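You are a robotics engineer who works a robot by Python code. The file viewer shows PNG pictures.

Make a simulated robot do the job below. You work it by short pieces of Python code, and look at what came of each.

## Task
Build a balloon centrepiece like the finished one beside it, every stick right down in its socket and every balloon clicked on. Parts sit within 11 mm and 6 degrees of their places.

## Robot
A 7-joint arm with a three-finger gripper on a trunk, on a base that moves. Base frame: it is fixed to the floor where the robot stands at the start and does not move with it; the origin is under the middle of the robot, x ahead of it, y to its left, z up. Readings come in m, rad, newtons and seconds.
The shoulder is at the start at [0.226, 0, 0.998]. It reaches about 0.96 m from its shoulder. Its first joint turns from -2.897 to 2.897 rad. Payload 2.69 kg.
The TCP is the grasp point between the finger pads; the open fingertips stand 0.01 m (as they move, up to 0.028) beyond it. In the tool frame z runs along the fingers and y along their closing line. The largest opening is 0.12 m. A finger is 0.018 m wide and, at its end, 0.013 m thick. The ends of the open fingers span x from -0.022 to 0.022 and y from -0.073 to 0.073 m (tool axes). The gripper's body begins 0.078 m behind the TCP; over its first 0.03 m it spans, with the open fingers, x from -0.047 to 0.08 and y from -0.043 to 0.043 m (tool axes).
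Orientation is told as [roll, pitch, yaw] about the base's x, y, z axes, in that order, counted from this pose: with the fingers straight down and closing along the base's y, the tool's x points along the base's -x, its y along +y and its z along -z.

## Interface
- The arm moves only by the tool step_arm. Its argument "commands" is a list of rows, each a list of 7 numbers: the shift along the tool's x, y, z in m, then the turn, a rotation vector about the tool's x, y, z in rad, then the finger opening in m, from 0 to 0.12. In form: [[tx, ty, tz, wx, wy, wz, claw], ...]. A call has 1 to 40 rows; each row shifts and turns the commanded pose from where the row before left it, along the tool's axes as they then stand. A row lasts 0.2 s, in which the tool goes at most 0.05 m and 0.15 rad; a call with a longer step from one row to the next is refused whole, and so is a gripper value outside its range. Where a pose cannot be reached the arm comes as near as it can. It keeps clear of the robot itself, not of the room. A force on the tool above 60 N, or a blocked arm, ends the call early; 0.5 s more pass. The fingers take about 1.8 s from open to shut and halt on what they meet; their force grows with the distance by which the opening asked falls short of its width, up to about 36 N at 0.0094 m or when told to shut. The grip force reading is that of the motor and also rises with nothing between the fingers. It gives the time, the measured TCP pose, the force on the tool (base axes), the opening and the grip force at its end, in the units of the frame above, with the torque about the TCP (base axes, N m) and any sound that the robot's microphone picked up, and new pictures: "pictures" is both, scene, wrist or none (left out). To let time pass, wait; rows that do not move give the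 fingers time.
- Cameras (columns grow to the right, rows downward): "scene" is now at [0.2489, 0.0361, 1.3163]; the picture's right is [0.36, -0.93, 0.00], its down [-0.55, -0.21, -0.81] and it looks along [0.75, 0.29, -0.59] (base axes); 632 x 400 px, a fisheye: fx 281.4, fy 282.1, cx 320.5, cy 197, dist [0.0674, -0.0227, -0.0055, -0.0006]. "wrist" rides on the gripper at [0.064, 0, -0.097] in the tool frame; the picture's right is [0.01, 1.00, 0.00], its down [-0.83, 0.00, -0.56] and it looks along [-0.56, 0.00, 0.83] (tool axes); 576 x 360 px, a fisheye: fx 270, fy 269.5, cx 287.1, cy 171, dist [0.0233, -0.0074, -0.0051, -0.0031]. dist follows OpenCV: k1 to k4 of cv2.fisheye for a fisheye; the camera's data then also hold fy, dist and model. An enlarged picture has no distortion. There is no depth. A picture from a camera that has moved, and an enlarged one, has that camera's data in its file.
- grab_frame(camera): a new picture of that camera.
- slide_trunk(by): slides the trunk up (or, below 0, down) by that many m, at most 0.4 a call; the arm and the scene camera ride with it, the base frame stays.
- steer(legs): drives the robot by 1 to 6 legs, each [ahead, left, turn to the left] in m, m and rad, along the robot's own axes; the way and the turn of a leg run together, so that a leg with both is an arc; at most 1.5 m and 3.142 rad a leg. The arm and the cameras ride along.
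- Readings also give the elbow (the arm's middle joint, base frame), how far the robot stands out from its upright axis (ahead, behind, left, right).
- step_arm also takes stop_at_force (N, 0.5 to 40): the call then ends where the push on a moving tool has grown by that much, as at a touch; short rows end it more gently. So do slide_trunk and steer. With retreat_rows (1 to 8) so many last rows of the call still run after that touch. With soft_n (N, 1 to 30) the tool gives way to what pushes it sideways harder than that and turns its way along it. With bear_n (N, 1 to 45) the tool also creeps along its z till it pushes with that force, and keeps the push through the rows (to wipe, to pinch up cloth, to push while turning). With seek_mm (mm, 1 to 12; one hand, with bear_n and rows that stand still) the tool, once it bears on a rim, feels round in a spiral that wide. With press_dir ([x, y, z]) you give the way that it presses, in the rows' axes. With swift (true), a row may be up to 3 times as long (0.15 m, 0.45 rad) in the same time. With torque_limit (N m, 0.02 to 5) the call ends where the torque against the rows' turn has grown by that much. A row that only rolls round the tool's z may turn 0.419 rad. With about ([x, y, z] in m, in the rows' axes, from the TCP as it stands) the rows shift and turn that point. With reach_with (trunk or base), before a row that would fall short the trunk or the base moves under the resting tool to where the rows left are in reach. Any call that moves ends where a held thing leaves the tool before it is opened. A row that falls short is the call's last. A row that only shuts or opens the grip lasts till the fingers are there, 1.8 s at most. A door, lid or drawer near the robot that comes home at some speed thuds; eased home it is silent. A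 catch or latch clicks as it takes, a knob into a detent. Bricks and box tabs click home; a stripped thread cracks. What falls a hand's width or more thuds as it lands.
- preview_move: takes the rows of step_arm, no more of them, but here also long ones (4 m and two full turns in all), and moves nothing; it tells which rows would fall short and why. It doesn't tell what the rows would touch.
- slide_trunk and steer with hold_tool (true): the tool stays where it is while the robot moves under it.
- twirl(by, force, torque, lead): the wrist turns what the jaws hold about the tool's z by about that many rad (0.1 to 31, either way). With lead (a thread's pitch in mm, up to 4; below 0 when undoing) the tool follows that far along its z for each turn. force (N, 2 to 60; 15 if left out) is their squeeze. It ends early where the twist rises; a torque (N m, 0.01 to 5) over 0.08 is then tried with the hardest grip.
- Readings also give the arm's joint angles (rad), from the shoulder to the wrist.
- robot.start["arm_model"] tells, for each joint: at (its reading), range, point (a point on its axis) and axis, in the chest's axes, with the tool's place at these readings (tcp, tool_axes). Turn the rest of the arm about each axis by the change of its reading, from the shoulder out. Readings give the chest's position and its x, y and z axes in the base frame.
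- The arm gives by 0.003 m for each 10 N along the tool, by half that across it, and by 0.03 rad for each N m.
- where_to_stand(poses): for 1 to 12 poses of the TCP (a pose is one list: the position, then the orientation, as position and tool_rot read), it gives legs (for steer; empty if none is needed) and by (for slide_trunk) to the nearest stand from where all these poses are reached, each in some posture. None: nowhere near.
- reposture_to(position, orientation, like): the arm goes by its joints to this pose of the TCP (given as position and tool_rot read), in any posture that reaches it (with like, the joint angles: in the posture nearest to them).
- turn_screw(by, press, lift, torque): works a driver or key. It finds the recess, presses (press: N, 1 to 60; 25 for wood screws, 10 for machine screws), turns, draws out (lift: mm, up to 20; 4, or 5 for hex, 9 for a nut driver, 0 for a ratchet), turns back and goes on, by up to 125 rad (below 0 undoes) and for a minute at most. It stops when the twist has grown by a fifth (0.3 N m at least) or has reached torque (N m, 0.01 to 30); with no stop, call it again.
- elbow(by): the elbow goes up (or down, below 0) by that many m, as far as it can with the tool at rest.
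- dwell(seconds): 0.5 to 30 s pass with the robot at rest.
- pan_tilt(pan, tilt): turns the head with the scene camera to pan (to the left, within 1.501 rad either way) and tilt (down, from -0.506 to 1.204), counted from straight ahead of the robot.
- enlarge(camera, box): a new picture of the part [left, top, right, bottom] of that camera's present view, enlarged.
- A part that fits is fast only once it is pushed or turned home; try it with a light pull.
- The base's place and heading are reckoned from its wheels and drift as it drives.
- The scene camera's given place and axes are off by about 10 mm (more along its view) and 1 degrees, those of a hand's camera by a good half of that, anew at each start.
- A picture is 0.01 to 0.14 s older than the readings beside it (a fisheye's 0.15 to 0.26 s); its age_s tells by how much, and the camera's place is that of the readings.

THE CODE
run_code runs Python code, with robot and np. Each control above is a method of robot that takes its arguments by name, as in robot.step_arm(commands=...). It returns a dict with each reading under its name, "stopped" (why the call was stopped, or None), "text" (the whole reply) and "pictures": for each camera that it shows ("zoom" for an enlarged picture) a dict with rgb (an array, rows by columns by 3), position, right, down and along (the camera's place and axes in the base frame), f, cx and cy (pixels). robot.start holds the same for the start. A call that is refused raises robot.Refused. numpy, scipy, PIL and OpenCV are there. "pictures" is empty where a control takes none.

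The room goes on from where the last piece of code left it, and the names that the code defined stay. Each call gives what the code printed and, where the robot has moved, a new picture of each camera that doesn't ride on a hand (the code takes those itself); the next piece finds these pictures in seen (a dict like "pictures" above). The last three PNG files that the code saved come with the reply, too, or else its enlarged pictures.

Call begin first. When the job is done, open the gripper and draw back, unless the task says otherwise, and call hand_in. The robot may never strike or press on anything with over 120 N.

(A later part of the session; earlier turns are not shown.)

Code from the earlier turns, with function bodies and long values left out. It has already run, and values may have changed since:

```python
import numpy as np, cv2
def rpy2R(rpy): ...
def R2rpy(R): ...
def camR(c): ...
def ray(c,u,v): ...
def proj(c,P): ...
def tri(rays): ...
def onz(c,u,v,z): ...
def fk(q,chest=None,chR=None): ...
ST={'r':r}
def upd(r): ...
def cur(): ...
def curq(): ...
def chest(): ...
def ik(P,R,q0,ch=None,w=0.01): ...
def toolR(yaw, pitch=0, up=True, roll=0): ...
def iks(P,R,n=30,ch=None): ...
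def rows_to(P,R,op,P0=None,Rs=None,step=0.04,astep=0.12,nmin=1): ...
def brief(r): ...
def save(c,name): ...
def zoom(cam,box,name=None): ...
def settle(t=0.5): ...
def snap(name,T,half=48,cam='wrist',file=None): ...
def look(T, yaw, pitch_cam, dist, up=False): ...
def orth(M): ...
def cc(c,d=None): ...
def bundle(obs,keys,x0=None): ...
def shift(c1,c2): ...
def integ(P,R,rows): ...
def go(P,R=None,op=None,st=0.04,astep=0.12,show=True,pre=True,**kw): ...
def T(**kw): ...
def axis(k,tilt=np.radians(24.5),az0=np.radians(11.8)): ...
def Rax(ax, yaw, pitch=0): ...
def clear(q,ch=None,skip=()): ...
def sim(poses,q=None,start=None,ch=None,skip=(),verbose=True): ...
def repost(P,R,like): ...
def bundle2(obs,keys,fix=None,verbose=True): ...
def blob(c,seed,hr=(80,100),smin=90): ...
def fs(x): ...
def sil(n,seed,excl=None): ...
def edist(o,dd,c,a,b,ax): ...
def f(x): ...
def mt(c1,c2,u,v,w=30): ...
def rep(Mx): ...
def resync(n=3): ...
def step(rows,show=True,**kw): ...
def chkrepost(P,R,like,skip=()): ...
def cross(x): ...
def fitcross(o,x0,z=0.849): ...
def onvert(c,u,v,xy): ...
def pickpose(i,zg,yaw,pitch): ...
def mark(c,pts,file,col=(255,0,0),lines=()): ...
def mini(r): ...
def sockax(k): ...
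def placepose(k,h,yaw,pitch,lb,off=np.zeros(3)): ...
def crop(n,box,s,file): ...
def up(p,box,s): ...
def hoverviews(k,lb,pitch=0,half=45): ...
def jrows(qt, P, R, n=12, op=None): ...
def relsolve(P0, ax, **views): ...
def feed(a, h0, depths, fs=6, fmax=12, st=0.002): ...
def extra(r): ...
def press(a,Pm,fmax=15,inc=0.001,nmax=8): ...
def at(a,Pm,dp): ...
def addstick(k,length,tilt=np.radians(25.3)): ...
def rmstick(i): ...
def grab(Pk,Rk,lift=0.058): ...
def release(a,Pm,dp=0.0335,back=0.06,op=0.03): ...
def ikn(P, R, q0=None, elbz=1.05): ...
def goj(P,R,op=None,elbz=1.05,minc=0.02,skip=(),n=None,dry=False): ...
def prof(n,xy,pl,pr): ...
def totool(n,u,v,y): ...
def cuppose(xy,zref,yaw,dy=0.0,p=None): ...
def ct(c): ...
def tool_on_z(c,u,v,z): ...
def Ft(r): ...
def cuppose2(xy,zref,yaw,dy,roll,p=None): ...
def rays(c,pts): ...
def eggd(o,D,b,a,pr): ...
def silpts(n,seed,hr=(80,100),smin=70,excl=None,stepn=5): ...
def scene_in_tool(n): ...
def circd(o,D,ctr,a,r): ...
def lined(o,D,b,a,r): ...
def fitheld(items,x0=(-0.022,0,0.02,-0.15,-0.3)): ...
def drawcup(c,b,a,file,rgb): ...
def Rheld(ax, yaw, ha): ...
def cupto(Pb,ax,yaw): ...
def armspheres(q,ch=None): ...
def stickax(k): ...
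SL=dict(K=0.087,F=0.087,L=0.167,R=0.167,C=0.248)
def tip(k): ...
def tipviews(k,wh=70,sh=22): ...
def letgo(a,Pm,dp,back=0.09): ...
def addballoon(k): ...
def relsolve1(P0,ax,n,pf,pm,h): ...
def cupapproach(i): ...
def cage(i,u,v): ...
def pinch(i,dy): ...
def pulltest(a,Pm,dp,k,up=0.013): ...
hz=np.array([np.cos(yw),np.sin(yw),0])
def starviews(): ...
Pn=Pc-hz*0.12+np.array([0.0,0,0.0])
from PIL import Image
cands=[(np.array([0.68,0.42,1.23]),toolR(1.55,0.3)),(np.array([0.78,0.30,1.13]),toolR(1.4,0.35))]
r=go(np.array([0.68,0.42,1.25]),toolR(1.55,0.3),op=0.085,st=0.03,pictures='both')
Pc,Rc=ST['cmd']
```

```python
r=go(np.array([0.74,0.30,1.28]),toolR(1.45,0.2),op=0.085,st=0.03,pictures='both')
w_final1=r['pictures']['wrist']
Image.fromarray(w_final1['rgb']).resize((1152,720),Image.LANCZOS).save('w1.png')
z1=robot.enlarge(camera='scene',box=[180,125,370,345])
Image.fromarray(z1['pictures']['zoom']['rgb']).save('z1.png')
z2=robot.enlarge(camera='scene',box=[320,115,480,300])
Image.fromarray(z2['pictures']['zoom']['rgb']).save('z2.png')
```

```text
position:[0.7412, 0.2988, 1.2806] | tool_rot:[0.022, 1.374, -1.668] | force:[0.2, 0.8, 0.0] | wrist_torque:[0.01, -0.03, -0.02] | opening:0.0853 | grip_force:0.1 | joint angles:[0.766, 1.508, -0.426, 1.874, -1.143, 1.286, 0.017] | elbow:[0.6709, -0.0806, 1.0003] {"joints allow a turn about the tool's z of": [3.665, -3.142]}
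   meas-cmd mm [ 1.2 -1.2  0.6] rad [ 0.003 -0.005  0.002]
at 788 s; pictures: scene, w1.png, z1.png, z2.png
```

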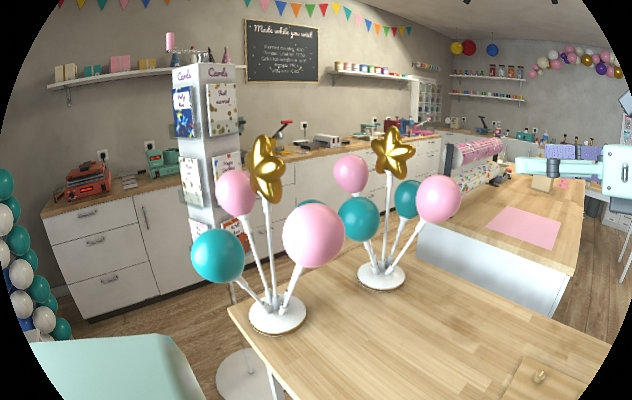

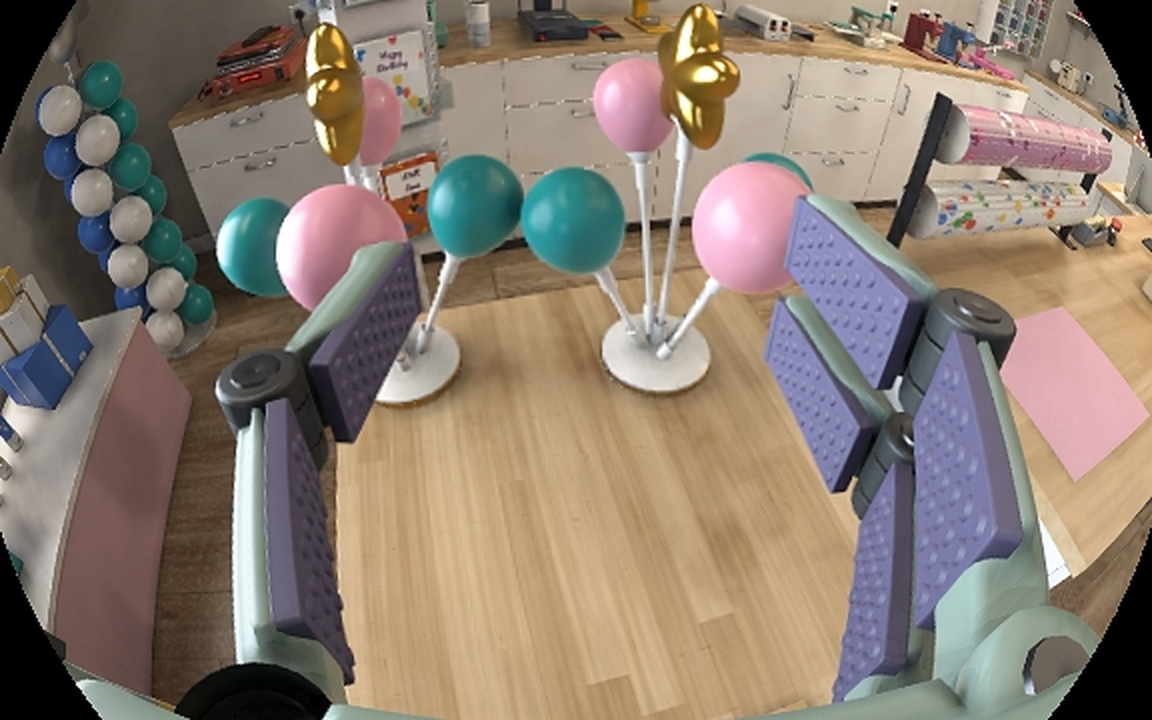

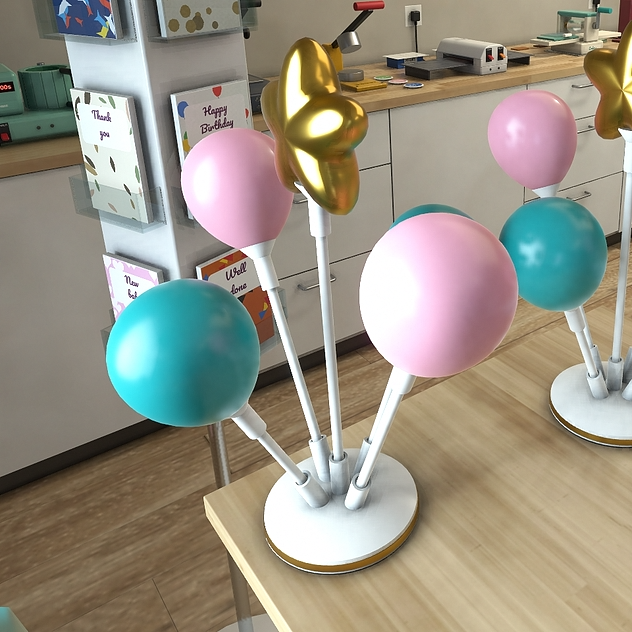

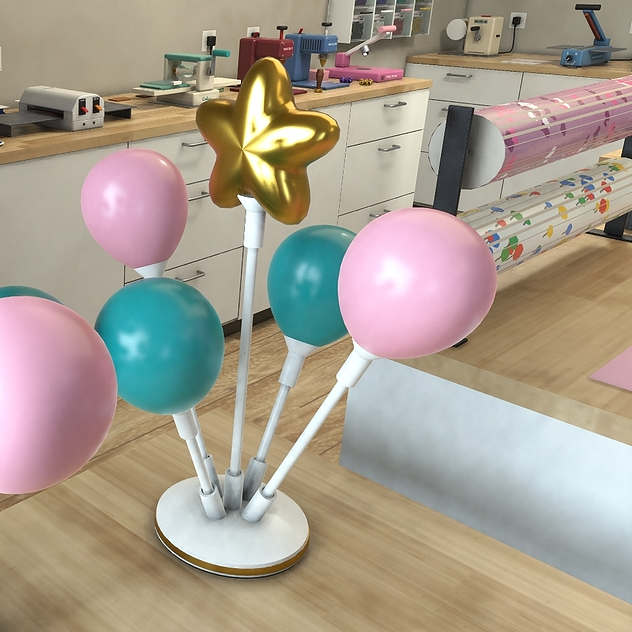

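```python
def rayz(c,u,v):
    d=np.array(c['along'])+np.array(c['right'])*(u-c['cx'])/c['f']+np.array(c['down'])*(v-c['cy'])/c.get('fy',c['f'])
    return np.array(c['position']),d/np.linalg.norm(d)
def onaxis(c,u,v,p,ax):
    o,d=rayz(c,u,v)
    A=np.stack([ax,-d],1); t=np.linalg.lstsq(A,o-p,rcond=None)[0]
    return t[0], np.linalg.norm(p+ax*t[0]-(o+d*t[1]))
zz=[]
for nm,box in [('a',[235,175,325,265]),('b',[235,245,325,335]),('c',[345,150,435,240]),('d',[345,215,435,305])]:
    z=robot.enlarge(camera='scene',box=box); zz.append(z['pictures']['zoom'])
im=np.vstack([np.hstack([zz[0]['rgb'],zz[2]['rgb']]),np.hstack([zz[1]['rgb'],zz[3]['rgb']])])
print([z['rgb'].shape for z in zz])
Image.fromarray(im).save('z1.png')
c1=z1['pictures']['zoom'];c2=z2['pictures']['zoom']
up=np.array([0,0,1.])
for nm,c,p,pts in [('mine',c1,np.array([0.540,0.762,0.849]),[(338,457),(320,236),(306,38)]),('model',c2,np.array([0.90,0.745,0.849]),[(234,476),(252,247),(268,58)])]:
    print(nm,[np.round(onaxis(c,u,v,p,up),4) for u,v in pts])
```

```text
[(632, 632, 3), (632, 632, 3), (632, 632, 3), (632, 632, 3)]
mine [array([-0.002,  0.007]), array([0.2405, 0.0049]), array([0.4137, 0.0051])]
model [array([-0.0003,  0.0034]), array([0.2459, 0.0007]), array([0.4157, 0.0002])]
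at 788 s; pictures: z1.png
```

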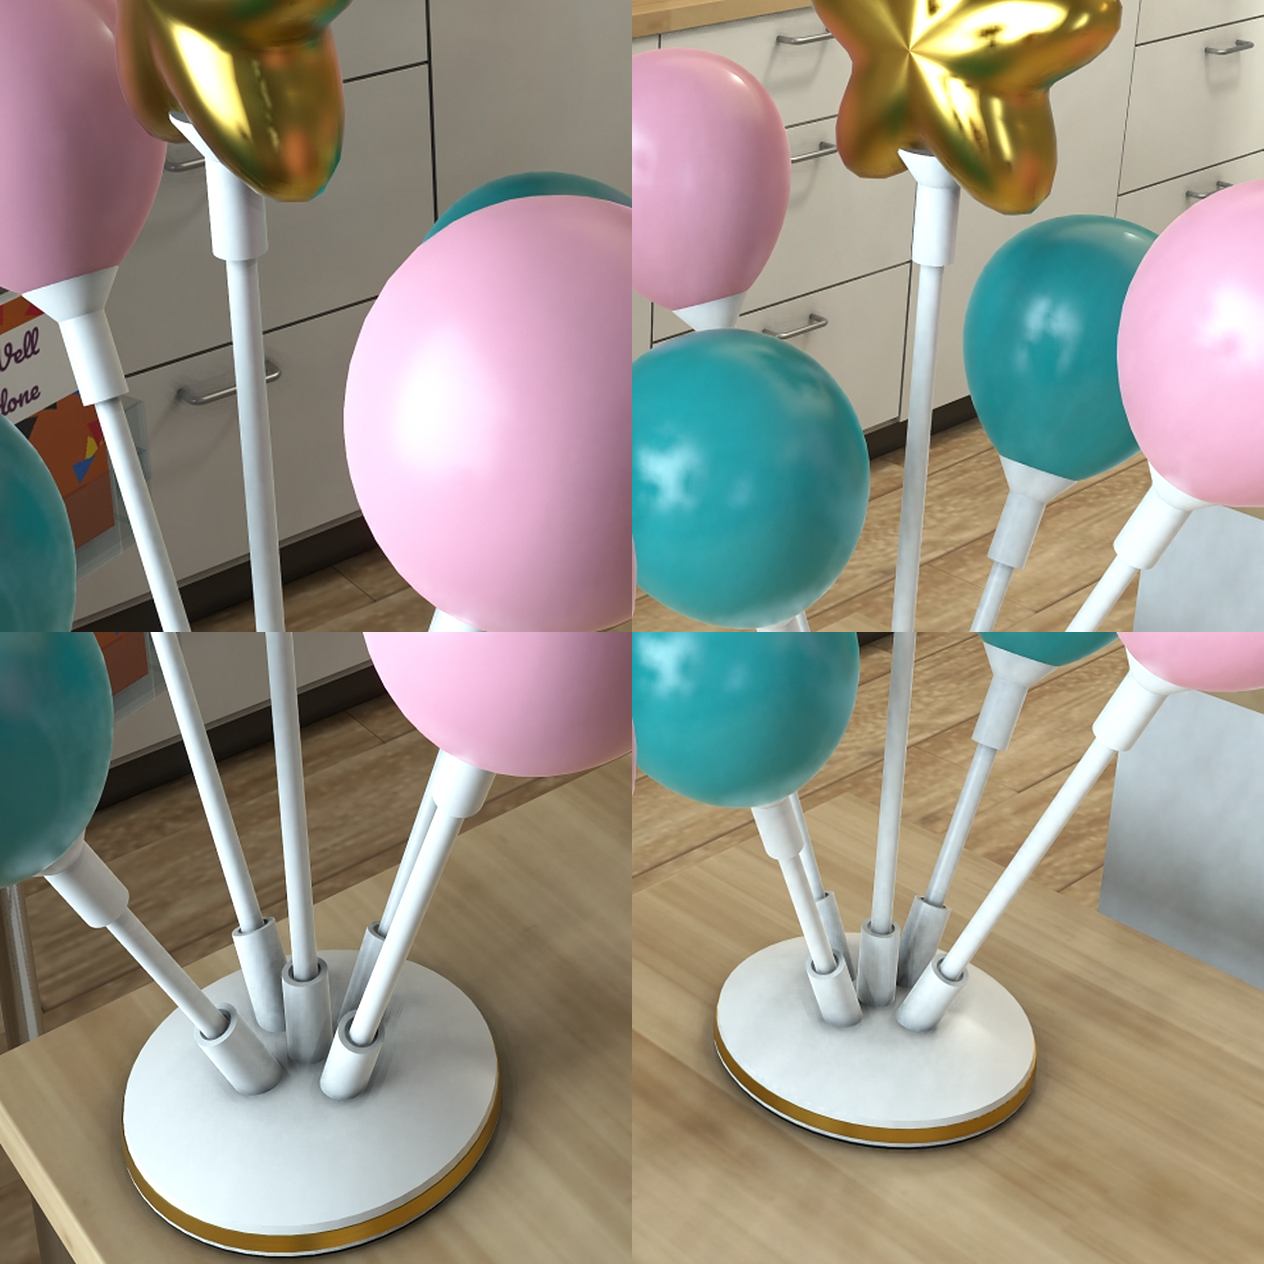

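```python
try:
    for k in 'FKLRC': print(k,stickax(k))
except Exception as e: print('err',e)
print(SL)
```

```text
F [-0.4209 -0.0742  0.9041]
K [0.4209 0.0742 0.9041]
L [-0.0742  0.4209  0.9041]
R [ 0.0742 -0.4209  0.9041]
C [0. 0. 1.]
{'K': 0.087, 'F': 0.087, 'L': 0.167, 'R': 0.167, 'C': 0.248}
at 788 s; pictures: none, as the robot has not moved
```

```python
def length(cm,um,cc_,uc,base,k):
    ax=np.array(stickax(k)); h=np.array([ax[0],ax[1],0]); h=h/np.linalg.norm(h) if np.linalg.norm(h)>0 else h
    # find mouth: ray meets plane z=0.846
    o,d=rayz(cm,*um); m=o+d*(0.846-o[2])/d[2]
    t,e=onaxis(cc_,*uc,m,ax)
    return np.round(m,3),round(t,4),round(e,4)
A,B,C_,D=zz
print('mine F',length(B,(216,1025-632),B,(113,912-632),None,'F'))
print('mine L',length(B,(253,925-632),A,(108,398),None,'L'))
print('mine R',length(B,(361,1030-632),B,(455,808-632),None,'R'))
print('mine C',length(B,(305,972-632),A,(241,255),None,'C'))
print('model F',length(D,(823-632,965-632),D,(787-632,855-632),None,'F'))
print('model K',length(D,(932-632,902-632),D,(990-632,745-632),None,'K'))
print('model R',length(D,(951-632,970-632),D,(1110-632,740-632),None,'R'))
print('model C',length(D,(880-632,928-632),C_,(931-632,263),None,'C'))
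z=robot.enlarge(camera='wrist',box=[150,60,400,215]); Image.fromarray(z['pictures']['zoom']['rgb']).save('z1.png')
wz=z['pictures']['zoom']
```

```text
mine F (array([0.505, 0.749, 0.846]), np.float64(0.082), np.float64(0.0016))
mine L (array([0.539, 0.799, 0.846]), np.float64(0.1647), np.float64(0.0016))
mine R (array([0.554, 0.718, 0.846]), np.float64(0.1557), np.float64(0.0015))
mine C (array([0.547, 0.76 , 0.846]), np.float64(0.2444), np.float64(0.0015))
model F (array([0.865, 0.741, 0.846]), np.float64(0.0815), np.float64(0.001))
model K (array([0.949, 0.755, 0.846]), np.float64(0.0856), np.float64(0.0005))
model R (array([0.915, 0.706, 0.846]), np.float64(0.1618), np.float64(0.0053))
model C (array([0.91 , 0.75 , 0.846]), np.float64(0.2456), np.float64(0.0024))
at 788 s; pictures: z1.png
```

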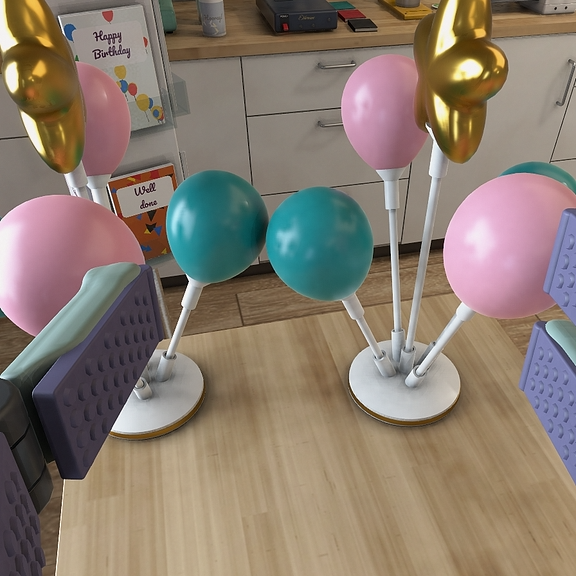

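```python
print('mine K',length(wz,(170,356),wz,(188,307),None,'K'))
print('model F',length(wz,(381,357),wz,(356,316),None,'F'))
r=step([[0,0,0,0,0,0,0.118],[0,0,0,0,0,0,0.118]])
r=robot.dwell(seconds=3)
r=robot.pan_tilt(pan=0.1,tilt=0.6)
Image.fromarray(r['pictures']['scene']['rgb']).save('s1.png')
r=robot.pan_tilt(pan=0.75,tilt=0.4)
```

```text
mine K (array([0.594, 0.775, 0.846]), np.float64(0.0856), np.float64(0.0005))
model F (array([0.881, 0.741, 0.846]), np.float64(0.0919), np.float64(0.0021))
position:[0.7413, 0.299, 1.2806] | tool_rot:[0.022, 1.374, -1.668] | force:[-0.4, -0.3, 0.3] | wrist_torque:[0.0, -0.03, -0.05] | opening:0.1179 | grip_force:0.1 | joint angles:[0.766, 1.508, -0.426, 1.876, -1.143, 1.285, 0.019] | elbow:[0.6709, -0.0806, 1.0003] {'mean force': [-0.29, -0.04, -0.06], "joints allow a turn about the tool's z of": [3.665, -3.142]}
   meas-cmd mm [ 1.3 -1.   0.6] rad [ 0.003 -0.005  0.002]
at 795 s; pictures: scene, s1.png
```

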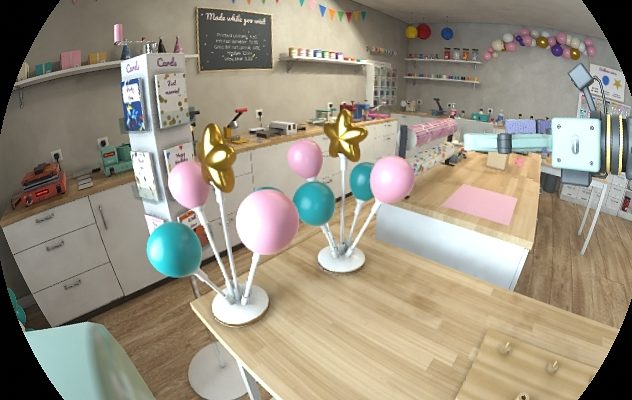

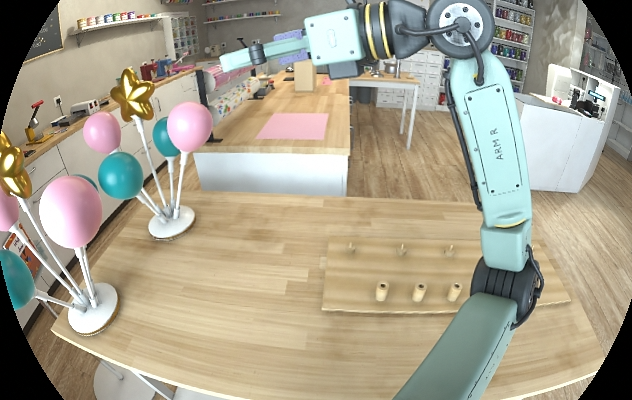

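Request:
hand_in()

```text
Handed in.
```

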